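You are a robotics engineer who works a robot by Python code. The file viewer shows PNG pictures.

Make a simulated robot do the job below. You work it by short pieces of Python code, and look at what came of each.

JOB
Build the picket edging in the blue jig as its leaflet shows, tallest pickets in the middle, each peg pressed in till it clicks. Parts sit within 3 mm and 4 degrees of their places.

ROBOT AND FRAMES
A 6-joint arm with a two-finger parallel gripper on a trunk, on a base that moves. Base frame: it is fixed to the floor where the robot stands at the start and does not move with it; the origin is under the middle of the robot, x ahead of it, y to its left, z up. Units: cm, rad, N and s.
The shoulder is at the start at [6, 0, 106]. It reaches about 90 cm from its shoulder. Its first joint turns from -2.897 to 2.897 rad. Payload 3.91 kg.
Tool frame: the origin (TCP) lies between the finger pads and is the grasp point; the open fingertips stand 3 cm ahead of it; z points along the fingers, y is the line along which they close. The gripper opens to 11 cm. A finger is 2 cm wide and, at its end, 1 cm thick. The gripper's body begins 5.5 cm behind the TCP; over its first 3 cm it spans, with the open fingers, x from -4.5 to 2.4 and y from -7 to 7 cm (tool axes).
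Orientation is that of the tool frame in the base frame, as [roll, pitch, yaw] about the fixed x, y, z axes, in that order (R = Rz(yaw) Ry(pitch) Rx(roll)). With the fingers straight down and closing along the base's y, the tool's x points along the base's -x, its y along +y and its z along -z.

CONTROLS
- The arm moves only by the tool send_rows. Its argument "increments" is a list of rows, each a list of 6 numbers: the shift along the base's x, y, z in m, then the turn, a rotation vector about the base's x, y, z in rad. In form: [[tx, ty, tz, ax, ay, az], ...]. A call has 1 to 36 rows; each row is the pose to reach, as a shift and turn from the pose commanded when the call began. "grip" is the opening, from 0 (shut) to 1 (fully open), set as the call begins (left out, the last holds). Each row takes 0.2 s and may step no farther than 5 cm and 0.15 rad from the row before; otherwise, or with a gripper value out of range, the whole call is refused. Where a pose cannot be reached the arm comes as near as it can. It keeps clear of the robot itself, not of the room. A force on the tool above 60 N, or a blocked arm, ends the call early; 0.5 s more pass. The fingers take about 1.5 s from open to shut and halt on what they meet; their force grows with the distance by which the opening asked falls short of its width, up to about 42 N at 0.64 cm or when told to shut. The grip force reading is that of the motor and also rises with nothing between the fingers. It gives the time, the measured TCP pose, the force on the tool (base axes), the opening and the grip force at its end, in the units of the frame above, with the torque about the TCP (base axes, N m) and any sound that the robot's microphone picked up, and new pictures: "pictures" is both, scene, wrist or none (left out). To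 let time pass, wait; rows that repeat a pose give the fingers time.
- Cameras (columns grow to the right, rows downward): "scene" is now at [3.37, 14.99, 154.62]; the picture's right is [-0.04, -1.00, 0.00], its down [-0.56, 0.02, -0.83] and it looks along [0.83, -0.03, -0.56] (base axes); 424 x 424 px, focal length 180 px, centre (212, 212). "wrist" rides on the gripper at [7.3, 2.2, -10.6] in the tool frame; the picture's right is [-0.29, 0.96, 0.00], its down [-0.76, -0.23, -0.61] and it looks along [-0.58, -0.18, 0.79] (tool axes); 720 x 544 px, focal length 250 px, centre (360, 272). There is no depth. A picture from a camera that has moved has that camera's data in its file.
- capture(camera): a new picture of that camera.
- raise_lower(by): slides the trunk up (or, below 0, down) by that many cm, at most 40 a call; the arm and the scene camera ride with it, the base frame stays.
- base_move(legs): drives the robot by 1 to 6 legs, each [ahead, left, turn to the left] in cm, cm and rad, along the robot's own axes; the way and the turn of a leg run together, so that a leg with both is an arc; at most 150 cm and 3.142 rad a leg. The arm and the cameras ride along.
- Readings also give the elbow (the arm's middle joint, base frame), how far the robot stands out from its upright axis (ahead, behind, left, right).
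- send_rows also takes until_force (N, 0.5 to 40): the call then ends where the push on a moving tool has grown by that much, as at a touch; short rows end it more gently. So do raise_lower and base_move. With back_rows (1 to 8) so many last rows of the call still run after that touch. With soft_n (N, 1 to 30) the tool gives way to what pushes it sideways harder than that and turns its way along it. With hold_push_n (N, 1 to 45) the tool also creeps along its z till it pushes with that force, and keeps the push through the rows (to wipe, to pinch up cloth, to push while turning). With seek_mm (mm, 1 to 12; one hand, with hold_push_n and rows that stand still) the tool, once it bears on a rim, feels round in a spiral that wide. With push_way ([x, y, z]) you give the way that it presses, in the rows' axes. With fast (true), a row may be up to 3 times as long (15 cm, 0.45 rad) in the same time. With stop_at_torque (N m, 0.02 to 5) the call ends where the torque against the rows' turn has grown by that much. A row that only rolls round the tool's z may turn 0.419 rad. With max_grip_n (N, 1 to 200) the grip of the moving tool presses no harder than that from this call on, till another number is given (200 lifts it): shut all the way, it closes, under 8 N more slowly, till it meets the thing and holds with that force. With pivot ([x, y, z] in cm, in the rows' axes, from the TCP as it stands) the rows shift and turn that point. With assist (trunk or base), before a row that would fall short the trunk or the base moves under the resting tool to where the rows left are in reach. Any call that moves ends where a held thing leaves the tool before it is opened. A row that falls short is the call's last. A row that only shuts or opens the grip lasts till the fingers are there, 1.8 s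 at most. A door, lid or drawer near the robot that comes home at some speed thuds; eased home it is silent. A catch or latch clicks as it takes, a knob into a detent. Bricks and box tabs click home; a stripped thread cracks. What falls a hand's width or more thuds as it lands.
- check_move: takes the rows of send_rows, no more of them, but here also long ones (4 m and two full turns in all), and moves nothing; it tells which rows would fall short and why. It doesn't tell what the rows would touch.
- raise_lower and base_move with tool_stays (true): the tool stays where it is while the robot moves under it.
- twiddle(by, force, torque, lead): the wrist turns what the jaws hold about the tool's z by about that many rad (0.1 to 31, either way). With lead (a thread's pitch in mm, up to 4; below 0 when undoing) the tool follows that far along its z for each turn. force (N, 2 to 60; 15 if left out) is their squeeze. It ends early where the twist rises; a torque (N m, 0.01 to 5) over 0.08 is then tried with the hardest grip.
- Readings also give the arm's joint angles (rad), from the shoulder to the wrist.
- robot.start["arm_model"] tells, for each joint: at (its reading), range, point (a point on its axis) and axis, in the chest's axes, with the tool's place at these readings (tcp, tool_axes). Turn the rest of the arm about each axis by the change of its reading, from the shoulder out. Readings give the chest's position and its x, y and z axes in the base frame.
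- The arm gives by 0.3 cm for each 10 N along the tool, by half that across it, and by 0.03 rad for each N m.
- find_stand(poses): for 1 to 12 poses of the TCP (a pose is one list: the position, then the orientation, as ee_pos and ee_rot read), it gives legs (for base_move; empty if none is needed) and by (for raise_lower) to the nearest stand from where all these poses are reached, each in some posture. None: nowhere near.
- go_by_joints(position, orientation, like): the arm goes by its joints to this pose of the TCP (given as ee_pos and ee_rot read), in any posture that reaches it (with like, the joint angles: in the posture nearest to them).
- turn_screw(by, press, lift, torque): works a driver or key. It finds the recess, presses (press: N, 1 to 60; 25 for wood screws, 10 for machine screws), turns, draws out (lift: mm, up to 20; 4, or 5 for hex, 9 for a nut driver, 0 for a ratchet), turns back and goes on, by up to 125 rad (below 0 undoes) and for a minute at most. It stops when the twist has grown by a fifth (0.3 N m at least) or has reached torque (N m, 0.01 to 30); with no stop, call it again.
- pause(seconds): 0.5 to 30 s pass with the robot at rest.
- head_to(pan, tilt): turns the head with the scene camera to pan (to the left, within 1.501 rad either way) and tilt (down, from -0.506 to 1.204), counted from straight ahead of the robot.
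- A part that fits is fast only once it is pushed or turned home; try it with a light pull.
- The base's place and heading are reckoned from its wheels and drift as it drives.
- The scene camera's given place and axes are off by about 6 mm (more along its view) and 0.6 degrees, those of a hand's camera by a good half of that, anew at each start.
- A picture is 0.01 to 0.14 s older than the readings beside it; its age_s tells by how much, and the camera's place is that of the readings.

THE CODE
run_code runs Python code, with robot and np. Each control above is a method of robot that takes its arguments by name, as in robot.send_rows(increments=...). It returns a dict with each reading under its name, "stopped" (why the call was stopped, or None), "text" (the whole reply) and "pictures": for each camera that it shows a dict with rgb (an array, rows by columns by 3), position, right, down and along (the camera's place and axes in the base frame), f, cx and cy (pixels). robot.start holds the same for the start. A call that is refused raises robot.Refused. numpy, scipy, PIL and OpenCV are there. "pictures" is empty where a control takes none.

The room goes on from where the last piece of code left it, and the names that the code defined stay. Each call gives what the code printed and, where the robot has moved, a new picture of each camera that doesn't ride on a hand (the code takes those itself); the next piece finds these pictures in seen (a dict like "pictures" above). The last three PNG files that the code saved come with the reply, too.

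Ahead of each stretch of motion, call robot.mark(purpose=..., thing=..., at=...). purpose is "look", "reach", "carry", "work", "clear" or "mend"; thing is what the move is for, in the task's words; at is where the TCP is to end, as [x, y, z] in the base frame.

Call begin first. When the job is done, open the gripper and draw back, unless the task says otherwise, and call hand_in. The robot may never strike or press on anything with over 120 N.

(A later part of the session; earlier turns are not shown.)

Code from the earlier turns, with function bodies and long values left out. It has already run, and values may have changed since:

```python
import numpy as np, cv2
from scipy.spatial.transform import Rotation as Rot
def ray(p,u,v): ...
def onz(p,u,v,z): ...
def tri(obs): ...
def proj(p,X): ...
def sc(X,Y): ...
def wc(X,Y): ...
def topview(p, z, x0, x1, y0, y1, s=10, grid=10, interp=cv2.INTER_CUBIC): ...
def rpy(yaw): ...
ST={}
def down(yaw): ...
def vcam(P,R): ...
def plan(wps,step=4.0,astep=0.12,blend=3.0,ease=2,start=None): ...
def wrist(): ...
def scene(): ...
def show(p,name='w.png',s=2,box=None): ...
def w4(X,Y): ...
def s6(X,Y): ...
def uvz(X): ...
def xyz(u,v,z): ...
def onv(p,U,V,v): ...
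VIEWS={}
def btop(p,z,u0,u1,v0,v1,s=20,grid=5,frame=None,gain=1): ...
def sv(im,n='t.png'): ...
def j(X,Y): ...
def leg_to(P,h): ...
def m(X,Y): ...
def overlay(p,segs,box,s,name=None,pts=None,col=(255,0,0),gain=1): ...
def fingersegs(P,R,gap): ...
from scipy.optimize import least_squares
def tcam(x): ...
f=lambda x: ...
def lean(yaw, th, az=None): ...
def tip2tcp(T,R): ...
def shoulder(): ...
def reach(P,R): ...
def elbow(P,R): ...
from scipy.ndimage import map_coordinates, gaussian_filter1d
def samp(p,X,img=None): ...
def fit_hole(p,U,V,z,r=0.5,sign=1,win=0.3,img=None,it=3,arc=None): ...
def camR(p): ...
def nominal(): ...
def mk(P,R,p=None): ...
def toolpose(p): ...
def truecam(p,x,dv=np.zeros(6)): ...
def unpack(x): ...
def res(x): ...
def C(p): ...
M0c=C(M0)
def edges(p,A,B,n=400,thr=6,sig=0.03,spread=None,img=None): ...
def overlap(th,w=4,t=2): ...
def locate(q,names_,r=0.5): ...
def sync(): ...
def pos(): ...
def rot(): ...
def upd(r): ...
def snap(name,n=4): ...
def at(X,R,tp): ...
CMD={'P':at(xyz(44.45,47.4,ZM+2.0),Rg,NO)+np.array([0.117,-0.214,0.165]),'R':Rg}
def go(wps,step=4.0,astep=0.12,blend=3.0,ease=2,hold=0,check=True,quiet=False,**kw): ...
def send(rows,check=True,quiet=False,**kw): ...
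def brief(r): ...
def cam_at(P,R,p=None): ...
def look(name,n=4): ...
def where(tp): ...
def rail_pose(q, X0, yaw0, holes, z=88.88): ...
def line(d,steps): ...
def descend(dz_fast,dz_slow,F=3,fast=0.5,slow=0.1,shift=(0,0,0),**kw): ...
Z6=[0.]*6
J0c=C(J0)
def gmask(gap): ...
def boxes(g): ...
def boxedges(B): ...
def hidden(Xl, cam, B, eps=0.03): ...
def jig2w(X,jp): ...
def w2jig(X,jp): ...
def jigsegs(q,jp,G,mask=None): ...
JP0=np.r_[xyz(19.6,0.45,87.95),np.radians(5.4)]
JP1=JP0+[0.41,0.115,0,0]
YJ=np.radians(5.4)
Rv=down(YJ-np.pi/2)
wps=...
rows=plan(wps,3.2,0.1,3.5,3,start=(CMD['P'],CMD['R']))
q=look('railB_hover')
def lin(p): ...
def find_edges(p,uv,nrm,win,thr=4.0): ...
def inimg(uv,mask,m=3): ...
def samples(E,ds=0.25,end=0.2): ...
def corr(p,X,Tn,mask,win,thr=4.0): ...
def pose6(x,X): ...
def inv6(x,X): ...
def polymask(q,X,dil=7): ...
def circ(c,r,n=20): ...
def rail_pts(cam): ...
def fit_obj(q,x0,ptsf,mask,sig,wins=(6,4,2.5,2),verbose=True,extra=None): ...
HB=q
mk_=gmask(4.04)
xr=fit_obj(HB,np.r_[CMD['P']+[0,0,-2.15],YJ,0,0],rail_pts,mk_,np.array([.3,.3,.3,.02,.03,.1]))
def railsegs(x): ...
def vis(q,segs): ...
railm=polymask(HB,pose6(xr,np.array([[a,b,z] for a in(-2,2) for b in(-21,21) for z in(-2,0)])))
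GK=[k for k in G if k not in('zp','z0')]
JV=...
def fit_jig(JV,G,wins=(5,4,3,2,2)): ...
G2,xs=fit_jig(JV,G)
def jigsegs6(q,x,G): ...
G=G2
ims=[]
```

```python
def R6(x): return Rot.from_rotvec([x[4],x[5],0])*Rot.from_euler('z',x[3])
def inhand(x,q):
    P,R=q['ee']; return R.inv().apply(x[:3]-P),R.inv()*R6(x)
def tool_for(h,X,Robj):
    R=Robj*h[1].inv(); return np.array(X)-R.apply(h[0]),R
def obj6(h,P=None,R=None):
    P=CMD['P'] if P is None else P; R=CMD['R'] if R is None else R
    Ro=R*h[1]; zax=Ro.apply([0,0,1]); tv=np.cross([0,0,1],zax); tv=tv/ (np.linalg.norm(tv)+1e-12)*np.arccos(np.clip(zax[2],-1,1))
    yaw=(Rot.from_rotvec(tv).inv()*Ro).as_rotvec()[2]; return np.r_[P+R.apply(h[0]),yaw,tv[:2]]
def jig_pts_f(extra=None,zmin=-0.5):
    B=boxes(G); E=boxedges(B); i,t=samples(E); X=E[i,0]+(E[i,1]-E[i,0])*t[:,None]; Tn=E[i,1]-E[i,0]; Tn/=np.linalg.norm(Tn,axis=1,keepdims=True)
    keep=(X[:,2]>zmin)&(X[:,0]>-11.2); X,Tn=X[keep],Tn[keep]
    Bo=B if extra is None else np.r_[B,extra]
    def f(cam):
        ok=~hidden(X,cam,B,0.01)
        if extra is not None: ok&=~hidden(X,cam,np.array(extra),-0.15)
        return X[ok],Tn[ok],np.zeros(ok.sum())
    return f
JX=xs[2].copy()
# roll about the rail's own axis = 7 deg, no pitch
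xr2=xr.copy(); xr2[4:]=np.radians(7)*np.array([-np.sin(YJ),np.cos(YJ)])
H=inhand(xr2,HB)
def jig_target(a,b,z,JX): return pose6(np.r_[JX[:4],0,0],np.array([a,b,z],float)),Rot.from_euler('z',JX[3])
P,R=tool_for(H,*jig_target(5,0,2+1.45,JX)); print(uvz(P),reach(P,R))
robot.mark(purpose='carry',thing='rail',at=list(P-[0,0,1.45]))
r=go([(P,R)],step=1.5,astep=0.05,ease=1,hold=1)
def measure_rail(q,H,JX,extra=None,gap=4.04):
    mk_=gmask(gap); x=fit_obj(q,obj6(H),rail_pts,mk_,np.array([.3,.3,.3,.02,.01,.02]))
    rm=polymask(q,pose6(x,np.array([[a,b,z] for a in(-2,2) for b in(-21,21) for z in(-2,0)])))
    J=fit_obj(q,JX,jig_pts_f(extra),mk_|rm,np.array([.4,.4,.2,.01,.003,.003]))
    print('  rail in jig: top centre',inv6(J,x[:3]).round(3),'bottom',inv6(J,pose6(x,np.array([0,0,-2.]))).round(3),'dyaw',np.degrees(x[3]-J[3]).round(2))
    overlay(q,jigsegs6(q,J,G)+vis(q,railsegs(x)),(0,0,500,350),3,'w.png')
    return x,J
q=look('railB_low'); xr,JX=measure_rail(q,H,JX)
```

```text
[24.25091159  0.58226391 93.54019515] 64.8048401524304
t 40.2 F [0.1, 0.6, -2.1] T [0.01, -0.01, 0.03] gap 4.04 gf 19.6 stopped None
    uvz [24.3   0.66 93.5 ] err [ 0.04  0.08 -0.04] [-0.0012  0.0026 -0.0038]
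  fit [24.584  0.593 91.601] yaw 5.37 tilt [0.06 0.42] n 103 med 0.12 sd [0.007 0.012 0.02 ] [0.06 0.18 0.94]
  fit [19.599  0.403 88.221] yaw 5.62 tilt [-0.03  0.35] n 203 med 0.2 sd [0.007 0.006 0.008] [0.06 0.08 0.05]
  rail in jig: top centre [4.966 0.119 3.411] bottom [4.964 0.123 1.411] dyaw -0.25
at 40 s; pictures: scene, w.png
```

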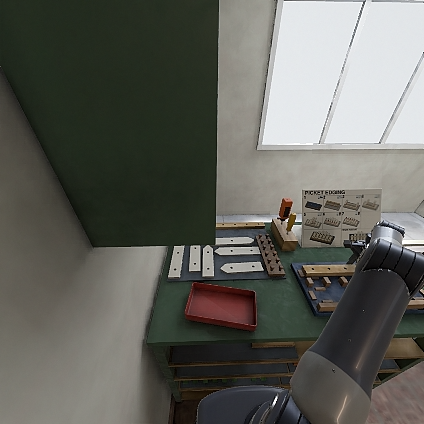

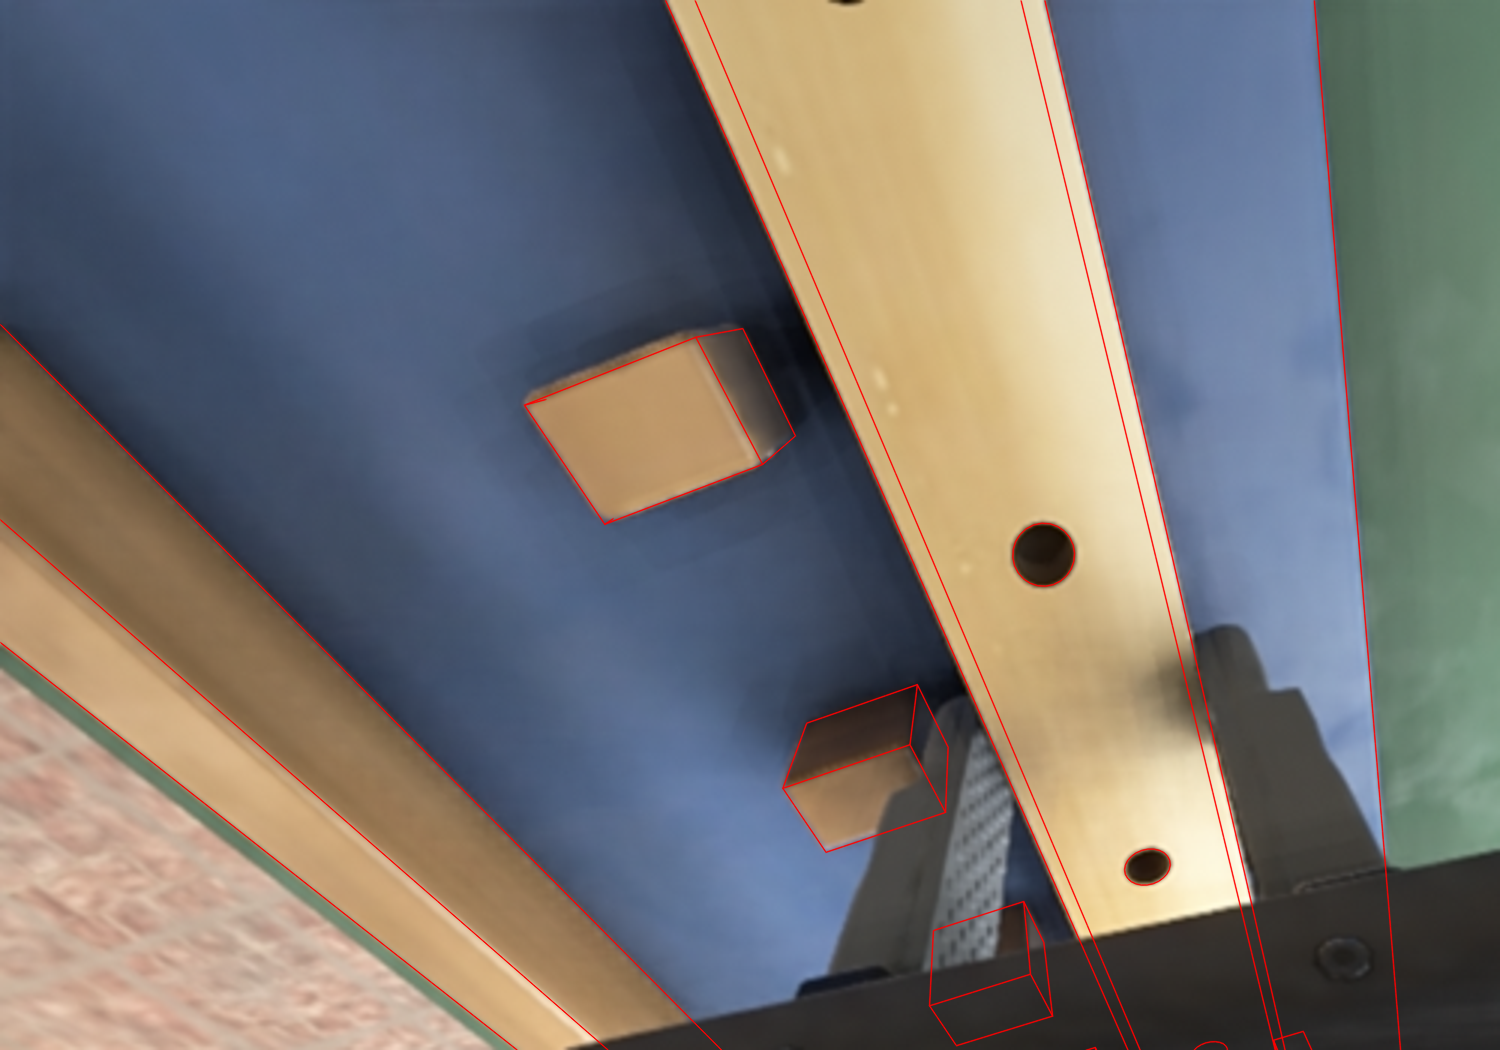

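```python
def place_rows(P,R,dz_list,n0=2):
    # first bring xy/rotation to (P,R) at the present height, then go down by dz_list
    dP=np.array(P)-CMD['P']; dP[2]=0; rv=(R*CMD['R'].inv()).as_rotvec(); rows=[]
    for i,dz in enumerate(dz_list):
        t=min(1,(i+1)/n0); rows.append([float(v) for v in list((dP*t+[0,0,-dz])/100)+list(rv*t)])
    return rows
def correct(x,Xt,yawt):
    # tool pose that moves the held object from x to Xt (xy) and yawt, turning about the vertical only
    dR=Rot.from_euler('z',yawt-x[3]); P=np.r_[Xt[:2],x[2]]+dR.apply(CMD['P']-x[:3]); return P,dR*CMD['R']
P,R=correct(xr,pose6(JX,np.array([5,0,2.4])),JX[3]-np.radians(0.03))
z0=pos()[2]
r=send(place_rows(P,R,[0.05,0.15]+list(np.arange(0.3,1.8,0.13))),until_force=4)
print('went down',z0-pos()[2])
q=look('railB_in'); xr,JX=measure_rail(q,H,JX)
```

```text
t 41.6 F [-0.2, 0.1, -1.4] T [0.02, -0.01, 0.01] gap 4.04 gf 19.7 stopped stopped in row 4: the force on the tool changed by as much as was asked; the commanded pose now lies on the row's line, as far along as the tool got
    uvz [24.37  0.41 93.29] err [0. 0. 0.] [0. 0. 0.]
went down 0.20128332201019816
  fit [24.692  0.418 91.359] yaw 5.13 tilt [0.06 0.52] n 103 med 0.11 sd [0.007 0.012 0.02 ] [0.06 0.18 0.94]
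  fit [19.559  0.518 88.235] yaw 5.38 tilt [-0.05  0.41] n 198 med 0.19 sd [0.007 0.006 0.008] [0.07 0.08 0.06]
  rail in jig: top centre [ 5.109 -0.153  3.161] bottom [ 5.105 -0.149  1.161] dyaw -0.25
at 42 s; pictures: scene, w.png
```

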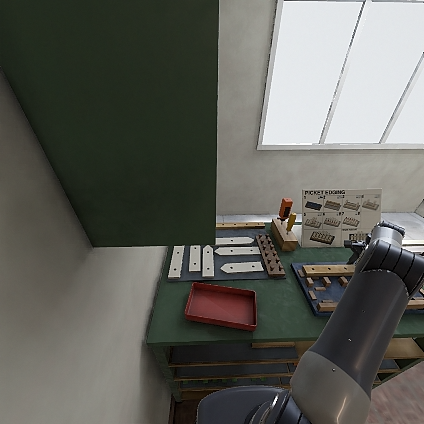

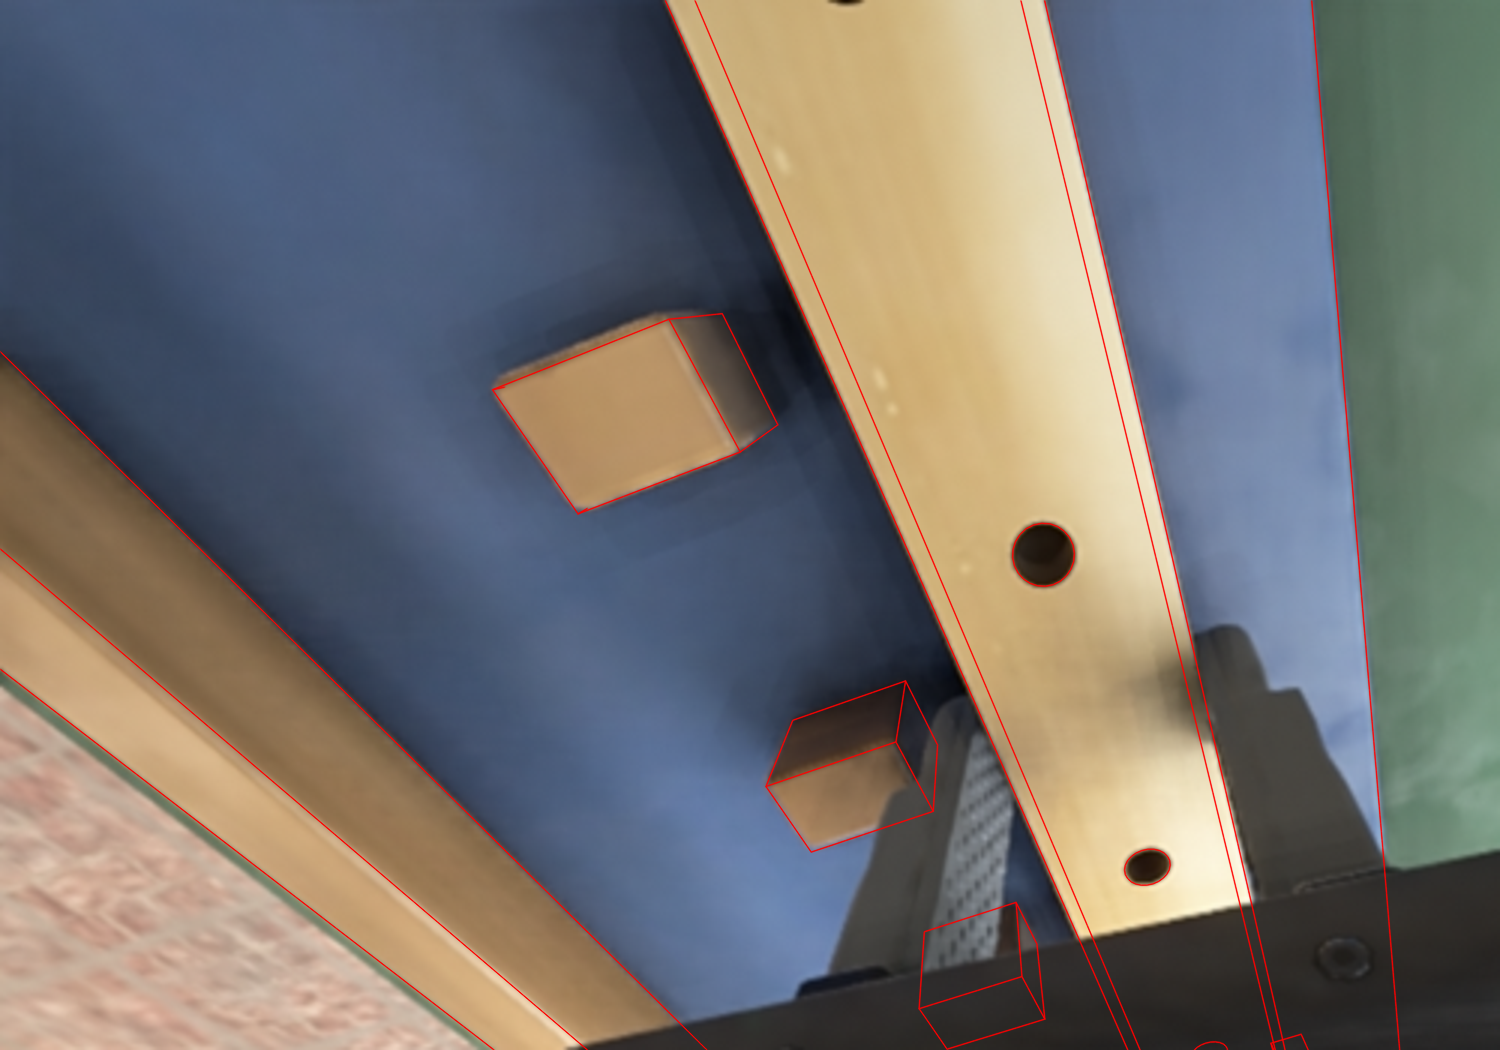

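```python
for nm,pb,pt_,r3,r2 in [('g',(265,325),None,(1073,481),(1087,765)),('h',(185,320),None,(1145,503),(1141,817)),('i',(191,328),None,(1140,508),(1137,818)),('j',(243,317),(551,822),(1094,480),(1102,775))]:
    qq=C(VIEWS[nm]); 
    a=fit_hole(qq,100+pb[0]/3,pb[1]/3,87.9,0.55)[1]; b=fit_hole(qq,100+r3[0]/3,r3[1]/3,88.88)[1]
    print(nm,uvz(a).round(2),uvz(b).round(2),(uvz(a)-uvz(b)).round(2))
S5=scene(); show(S5,'s.png',10,(280,215,424,325))
show(q,'w.png',8,(230,170,450,340))
```

```text
g [46.09 59.83 87.9 ] [59.01 53.77 88.88] [-12.92   6.07  -0.98]
h [46.14 59.89 87.9 ] [59.13 53.78 88.88] [-12.99   6.1   -0.98]
i [46.14 59.8  87.9 ] [59.02 53.75 88.88] [-12.89   6.05  -0.98]
j [46.26 59.87 87.9 ] [59.23 53.79 88.88] [-12.97   6.08  -0.98]
at 42 s; pictures: s.png, w.png
```

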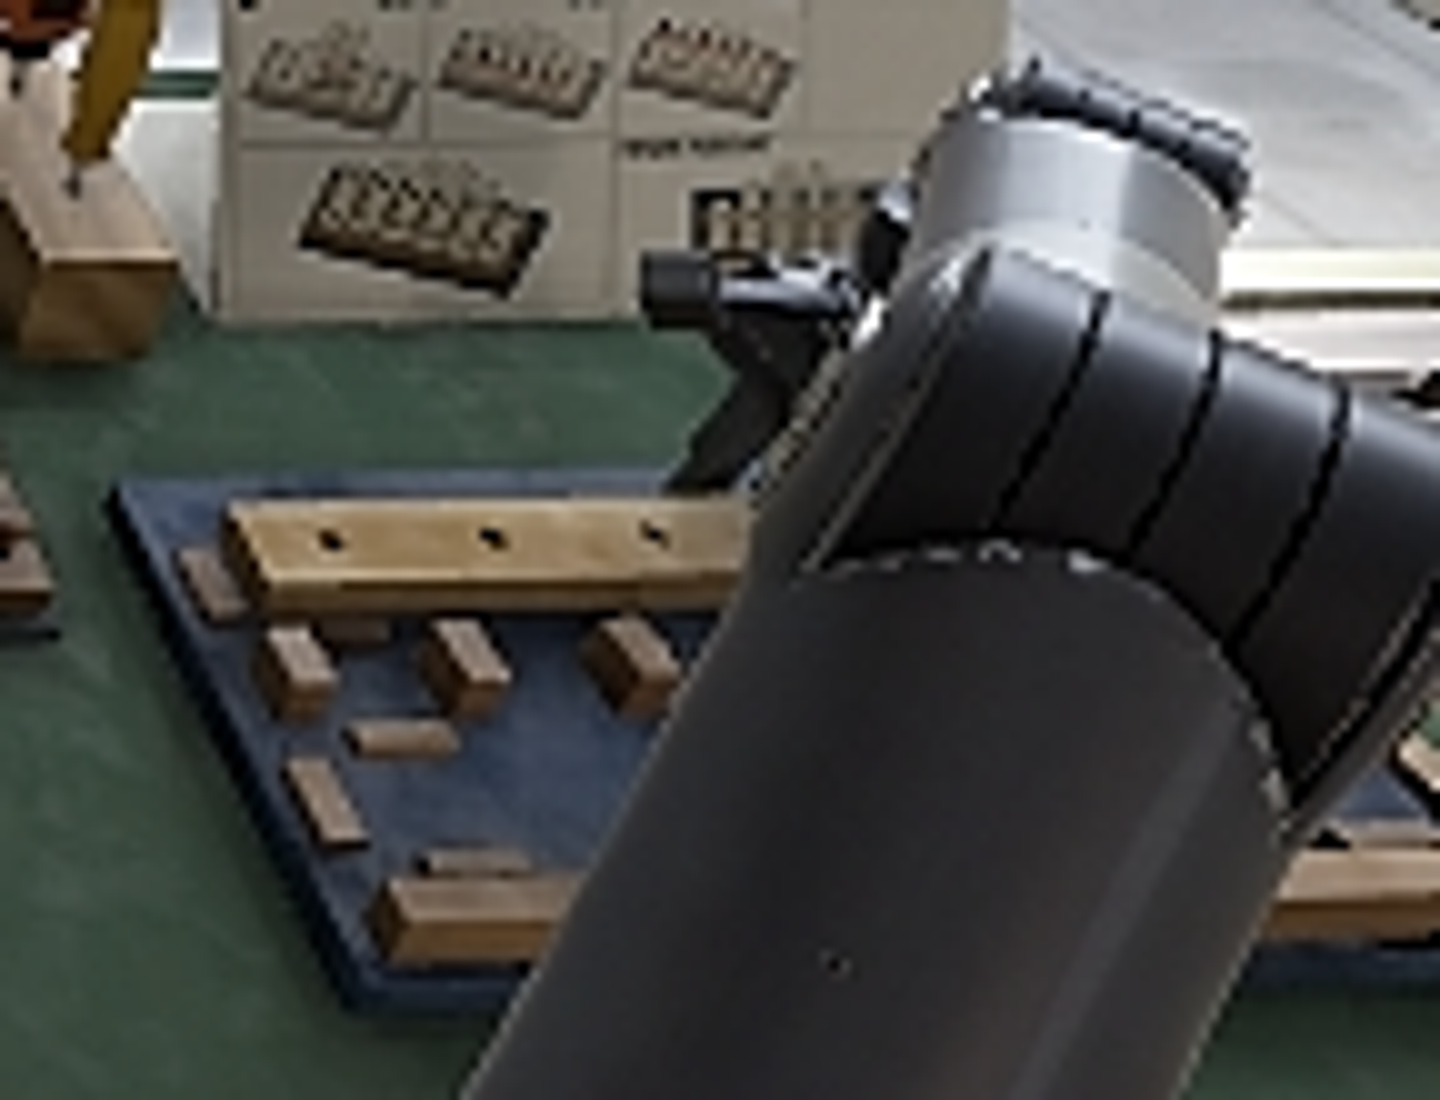

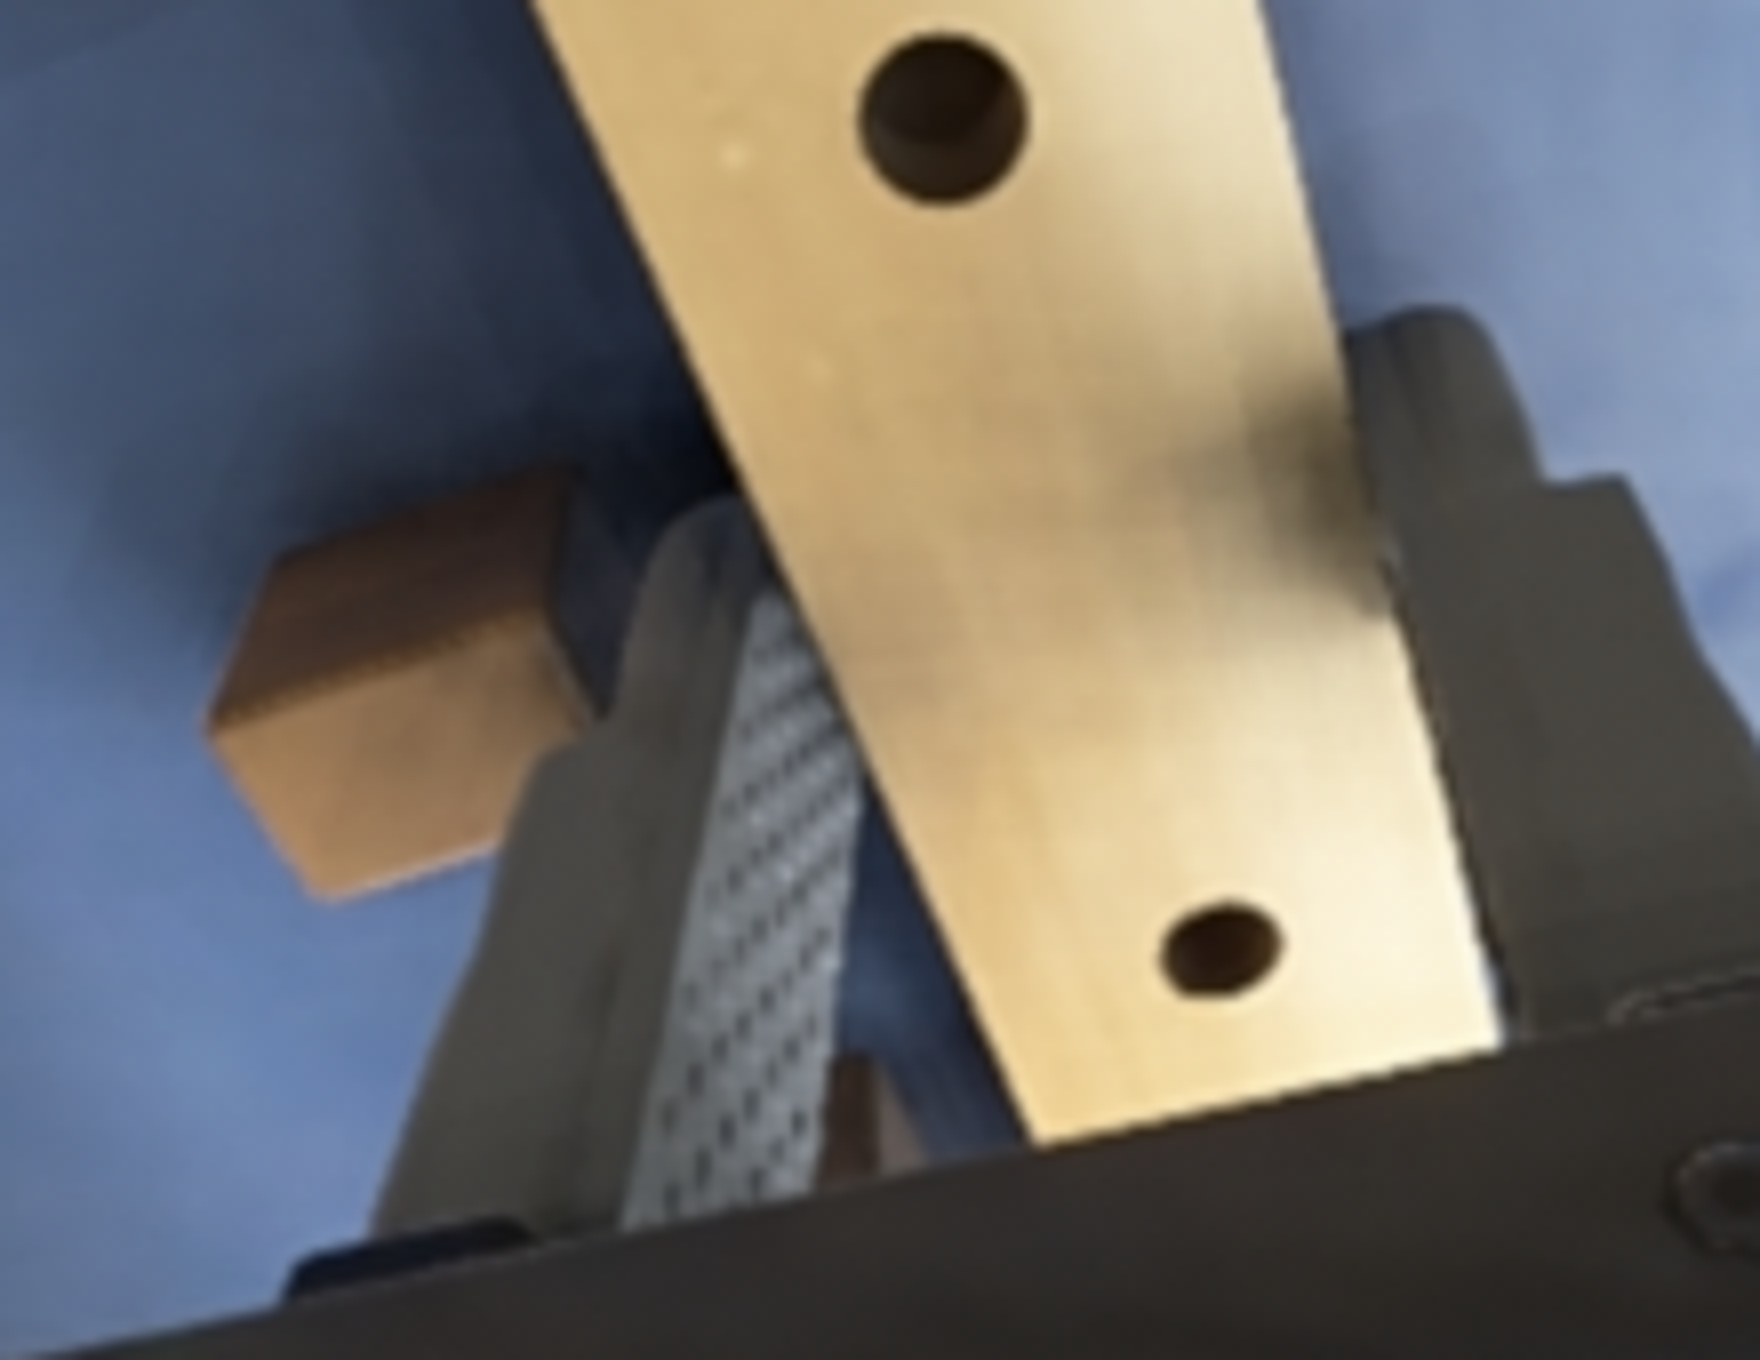

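```python
P,R=correct(xr,pose6(JX,np.array([5,0,3.16])),JX[3])
print(uvz(P)-uvz(CMD['P']),(R*CMD['R'].inv()).as_rotvec())
r=send(place_rows(P,R,[-0.03,-0.05,-0.05]))
q=look('railB_2'); xr,JX=measure_rail(q,H,JX)
print(ST['joint angles'],ST['chest position'])
```

```text
[-0.11022191  0.15018504  0.        ] [6.93889932e-18 0.00000000e+00 4.32926809e-03]
t 42.3 F [0.7, 0.3, -1.9] T [0.0, 0.02, -0.01] gap 4.04 gf 19.5 stopped None
    uvz [24.19  0.39 93.35] err [-0.06 -0.17  0.01] [0.0006 0.0018 0.0068]
  fit [24.581  0.569 91.409] yaw 5.38 tilt [0.06 0.55] n 103 med 0.12 sd [0.007 0.012 0.02 ] [0.06 0.18 0.93]
  fit [19.518  0.64  88.307] yaw 5.07 tilt [-0.08  0.34] n 198 med 0.17 sd [0.007 0.006 0.008] [0.07 0.08 0.05]
  rail in jig: top centre [ 5.045 -0.098  3.132] bottom [ 5.038 -0.092  1.132] dyaw 0.31
[0.834, 1.161, 0.0, 0.609, 0.094, 1.293, 0.712] [16.85, 35.56, 105.97]
at 42 s; pictures: scene, w.png
```

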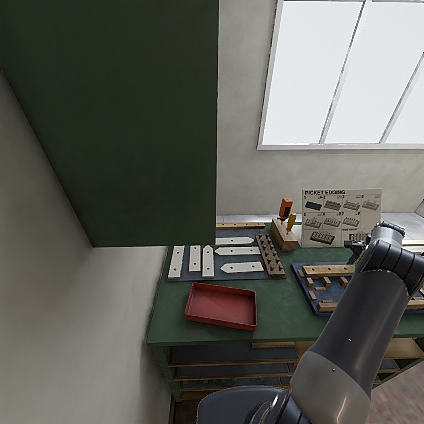

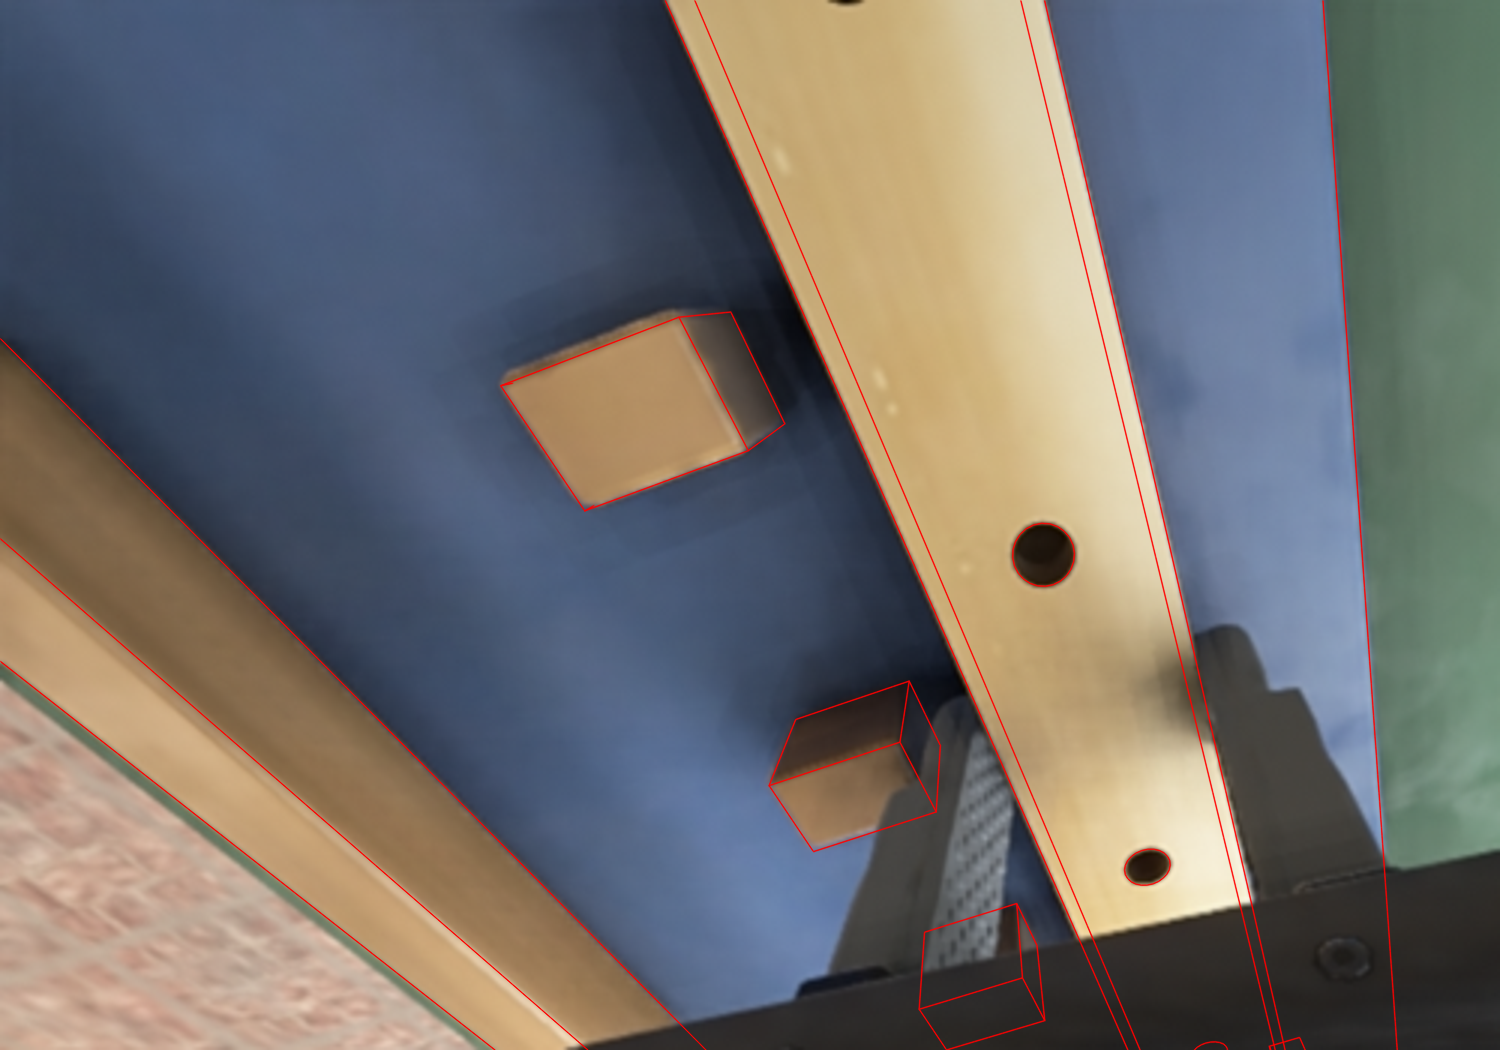

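```python
def rowj(a,b,z,yawdeg=0):
    d=Rot.from_euler('z',JX[3]).apply([a,b,0])+[0,0,z]; return [float(v) for v in list(d/100)+[0,0,np.radians(yawdeg)]]
r=send([rowj(-0.05,0.25,0.15,-0.9),rowj(-0.02,0.12,0.15,-0.4),rowj(-0.01,0.05,0.1,-0.22)])
q=look('railB_3'); xr,JX=measure_rail(q,H,JX)
print(ST['joint angles'],ST['chest position'])
```

```text
t 43.3 F [0.2, -0.4, -1.6] T [0.0, 0.01, 0.01] gap 4.04 gf 19.2 stopped None
    uvz [24.2   0.52 93.39] err [-0.04 -0.09 -0.05] [ 0.0016  0.0036 -0.0002]
  fit [24.572  0.616 91.508] yaw 5.16 tilt [0.07 0.56] n 103 med 0.12 sd [0.007 0.012 0.02 ] [0.06 0.18 0.93]
  fit [19.602  0.508 88.176] yaw 5.39 tilt [-0.16  0.31] n 200 med 0.17 sd [0.007 0.006 0.008] [0.06 0.08 0.05]
  rail in jig: top centre [4.952 0.05  3.359] bottom [4.944 0.058 1.359] dyaw -0.23
[0.833, 1.155, 0.0, 0.614, 0.093, 1.293, 0.723] [16.85, 35.55, 105.97]
at 43 s; pictures: scene, w.png
```

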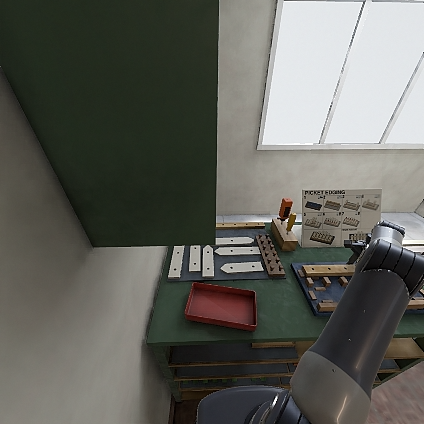

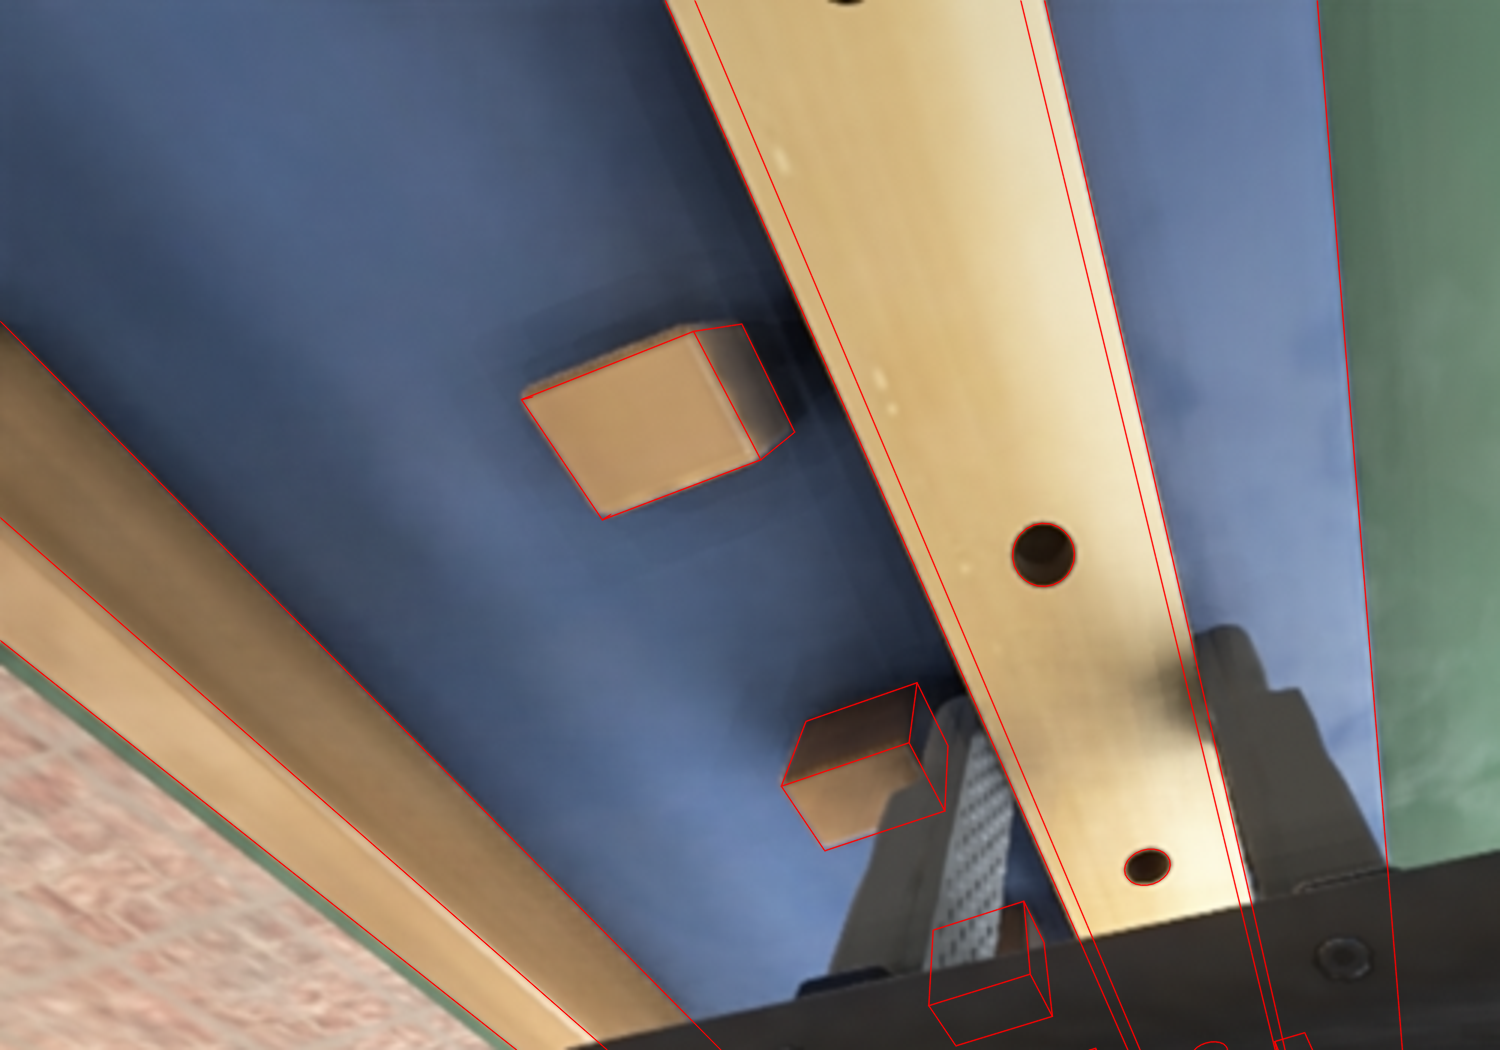

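```python
r=send([rowj(0.02,0,-dz,0.05) for dz in np.arange(0.15,1.75,0.15)],until_force=4)
q=look('railB_4'); xr,JX=measure_rail(q,H,JX)
print(ST['joint angles'],ST['chest position'])
```

```text
t 45.1 F [-1.3, -0.1, -1.7] T [-0.05, 0.11, 0.18] gap 4.03 gf 19.0 stopped stopped in row 6: the force on the tool changed by as much as was asked; the commanded pose now lies on the row's line, as far along as the tool got
    uvz [24.4   0.55 92.73] err [0. 0. 0.] [0. 0. 0.]
  fit [24.717  0.58  90.791] yaw 5.45 tilt [-0.53  0.27] n 103 med 0.13 sd [0.007 0.012 0.019] [0.06 0.19 0.92]
  fit [19.698  0.492 88.168] yaw 5.5 tilt [0.05 0.3 ] n 193 med 0.2 sd [0.007 0.006 0.008] [0.07 0.08 0.06]
  rail in jig: top centre [5.006 0.031 2.648] bottom [5.005 0.01  0.648] dyaw -0.05
[0.831, 1.166, 0.0, 0.613, 0.091, 1.285, 0.719] [16.84, 35.56, 105.97]
at 45 s; pictures: scene, w.png
```

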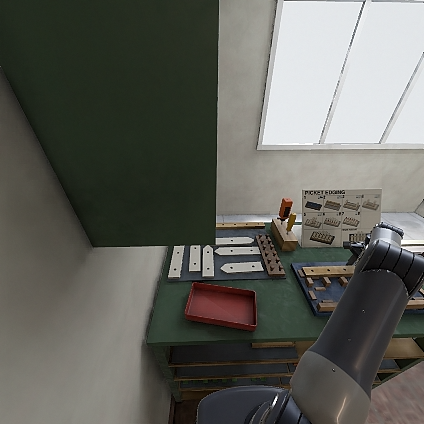

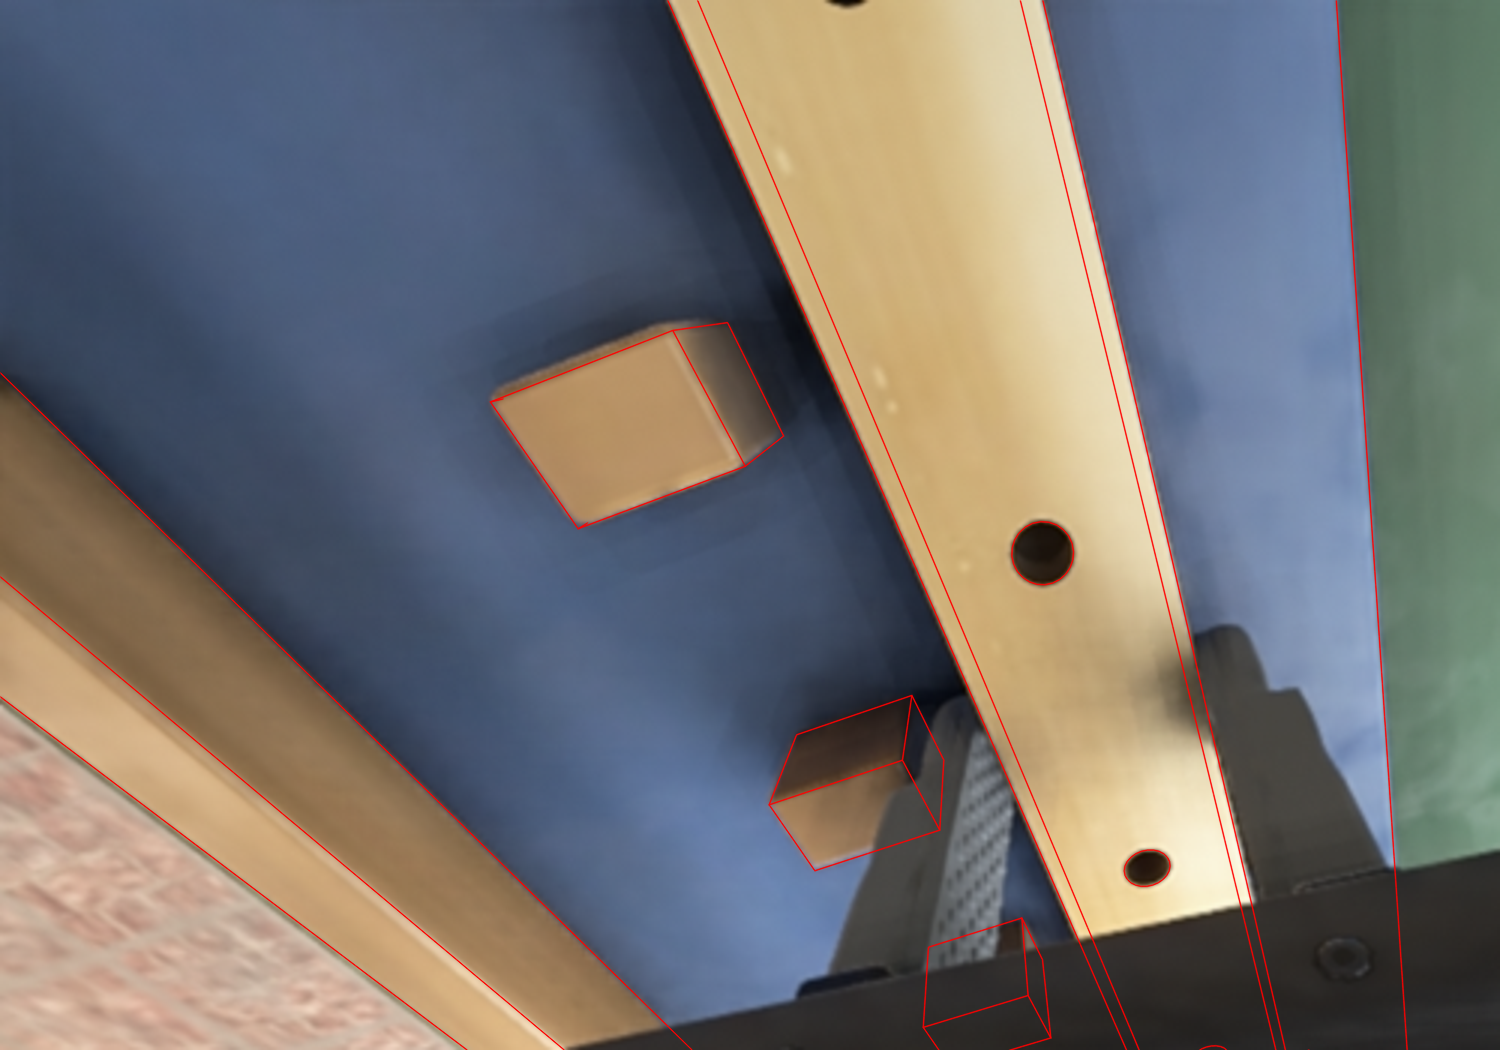

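```python
rows=[rowj(-0.03,0.03,0),rowj(-0.05,0.12,0,0.15),rowj(-0.1,0.12,0,-0.1),rowj(-0.1,0.0,0,-0.3),rowj(0.0,0.0,0,0.2),rowj(0.0,0.08,0,0.3),rowj(-0.04,0.05,0,0.05),rowj(-0.04,0.05,0,0.05)]
r=send(rows,hold_push_n=4,push_way=[0,0,-1])
q=look('railB_5'); xr,JX=measure_rail(q,H,JX)
print(ST['joint angles'],ST['chest position'])
```

```text
t 47.1 F [-0.4, -1.4, 2.7] T [-0.05, 0.02, -0.01] gap 4.07 gf 20.8 stopped None
    uvz [24.3   0.5  92.43] err [0. 0. 0.] [0. 0. 0.]
  fit [24.615  0.523 90.485] yaw 5.42 tilt [0.26 0.06] n 103 med 0.1 sd [0.007 0.012 0.02 ] [0.05 0.18 0.93]
  fit [19.619  0.448 88.221] yaw 5.44 tilt [0.04 0.28] n 188 med 0.2 sd [0.007 0.006 0.008] [0.07 0.08 0.05]
  rail in jig: top centre [4.985 0.022 2.288] bottom [4.994 0.029 0.288] dyaw -0.02
[0.833, 1.168, 0.0, 0.621, 0.096, 1.272, 0.717] [16.84, 35.56, 105.97]
at 47 s; pictures: scene, w.png
```

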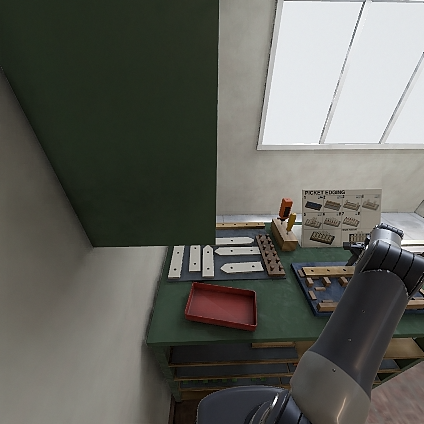

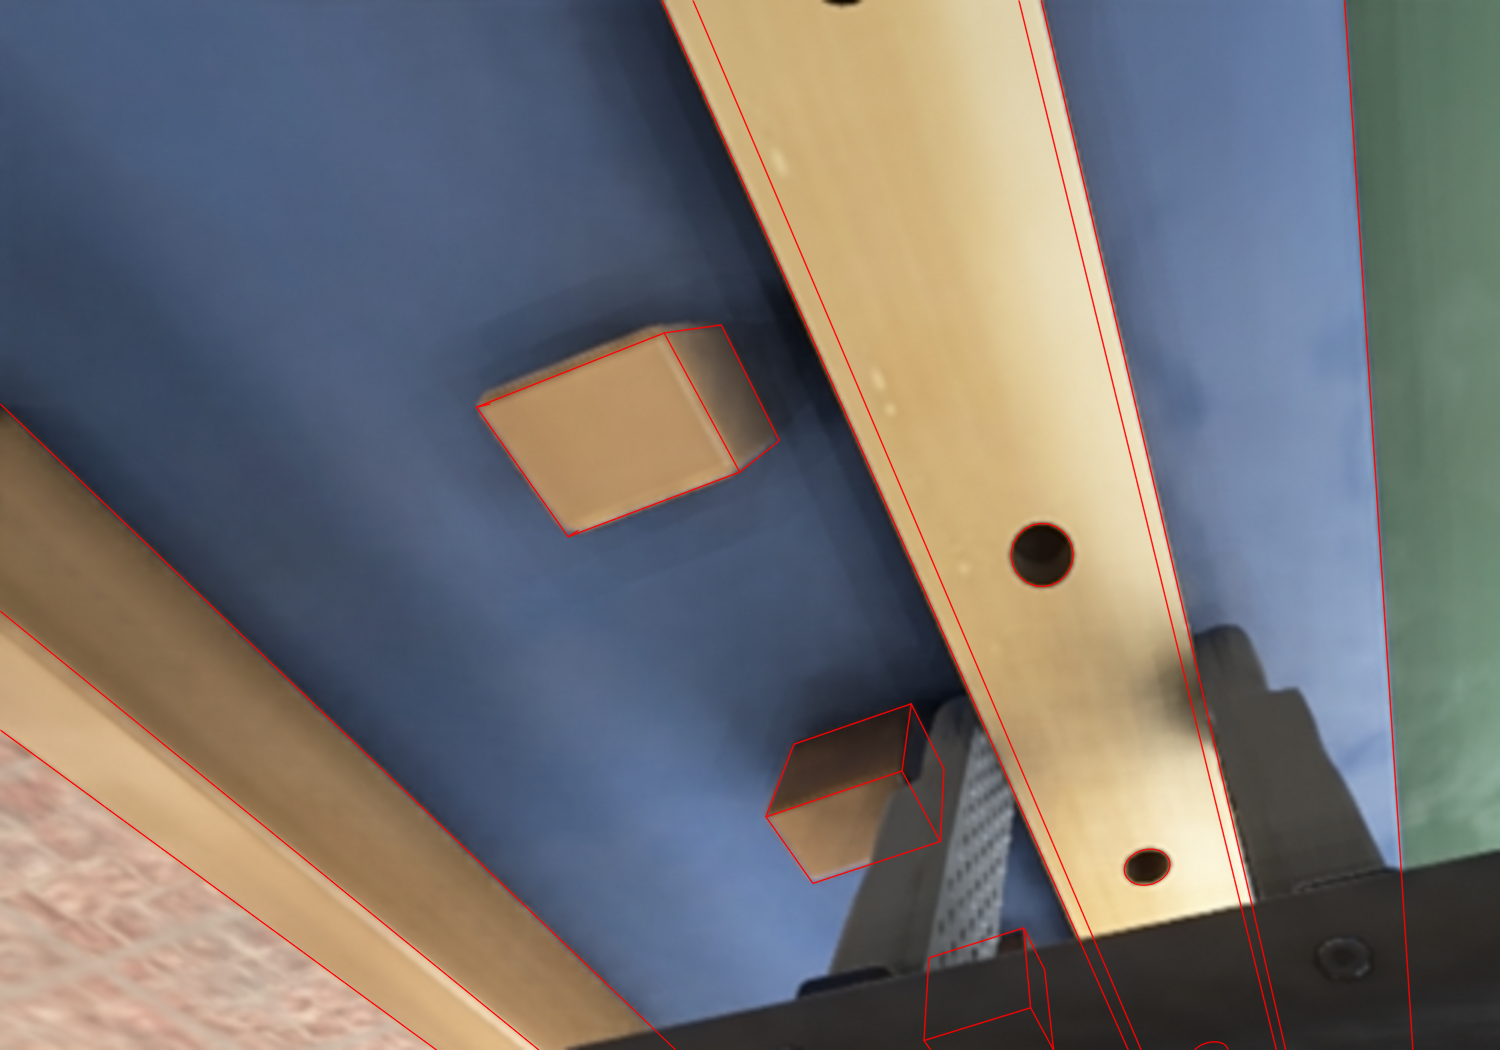

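```python
robot.mark(purpose='clear',thing='rail',at=list(CMD['P']+[0,0,5]))
r=send([Z6],grip=0.40)
r=go([(CMD['P']+[0,0,3.0],None)],step=1.5,ease=1)
q=look('railB_done')
xr=fit_obj(q,xr,rail_pts,gmask(4.45),np.array([.3,.3,.3,.02,.01,.02]))
RB=[[3,7,-21,21,0,2.2]]
JX=fit_obj(q,JX,jig_pts_f(RB),gmask(4.45),np.array([.4,.4,.2,.01,.003,.003])); print(inv6(JX,xr[:3]),np.degrees(xr[3]-JX[3]))
show(q,'w.png',2,(0,0,720,400))
Y2=np.radians(5.8); R40=lean(Y2-np.pi/2,np.radians(40.5),Y2); NO0=[0,-1,3]
Ph=at(xyz(62.0,50.15,90.2),R40,NO0); Pl_=at(xyz(62.0,50.15,87.8),R40,NO0)
print(uvz(Ph),reach(Ph,R40),reach(Pl_,R40))
```

```text
t 49.2 F [0.7, 0.1, -0.1] T [-0.01, 0.03, 0.01] gap 4.45 gf 0.1 stopped None
    mean force: [1.75, -0.27, -0.17]
    uvz [24.12  0.57 92.35] err [-0.18  0.05 -0.07] [ 0.0004 -0.0023  0.0035]
t 50.0 F [0.2, 0.2, 0.5] T [0.02, 0.0, 0.01] gap 4.45 gf 0.1 stopped None
    uvz [24.38  0.41 95.32] err [ 0.1  -0.09 -0.11] [ 0.0012 -0.0022  0.0029]
  fit [24.469  0.587 90.79 ] yaw 5.33 tilt [0.16 0.26] n 155 med 0.11 sd [0.006 0.01  0.023] [0.04 0.23 0.97]
  fit [19.479  0.484 88.533] yaw 5.26 tilt [-0.03  0.52] n 230 med 0.15 sd [0.006 0.006 0.009] [0.06 0.08 0.06]
[4.97050567 0.0633039  2.30134822] 0.06104618951401446
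[60.81224275 50.12926762 93.13066595] 69.56430787994344 69.51068136670717
at 50 s; pictures: scene, w.png
```

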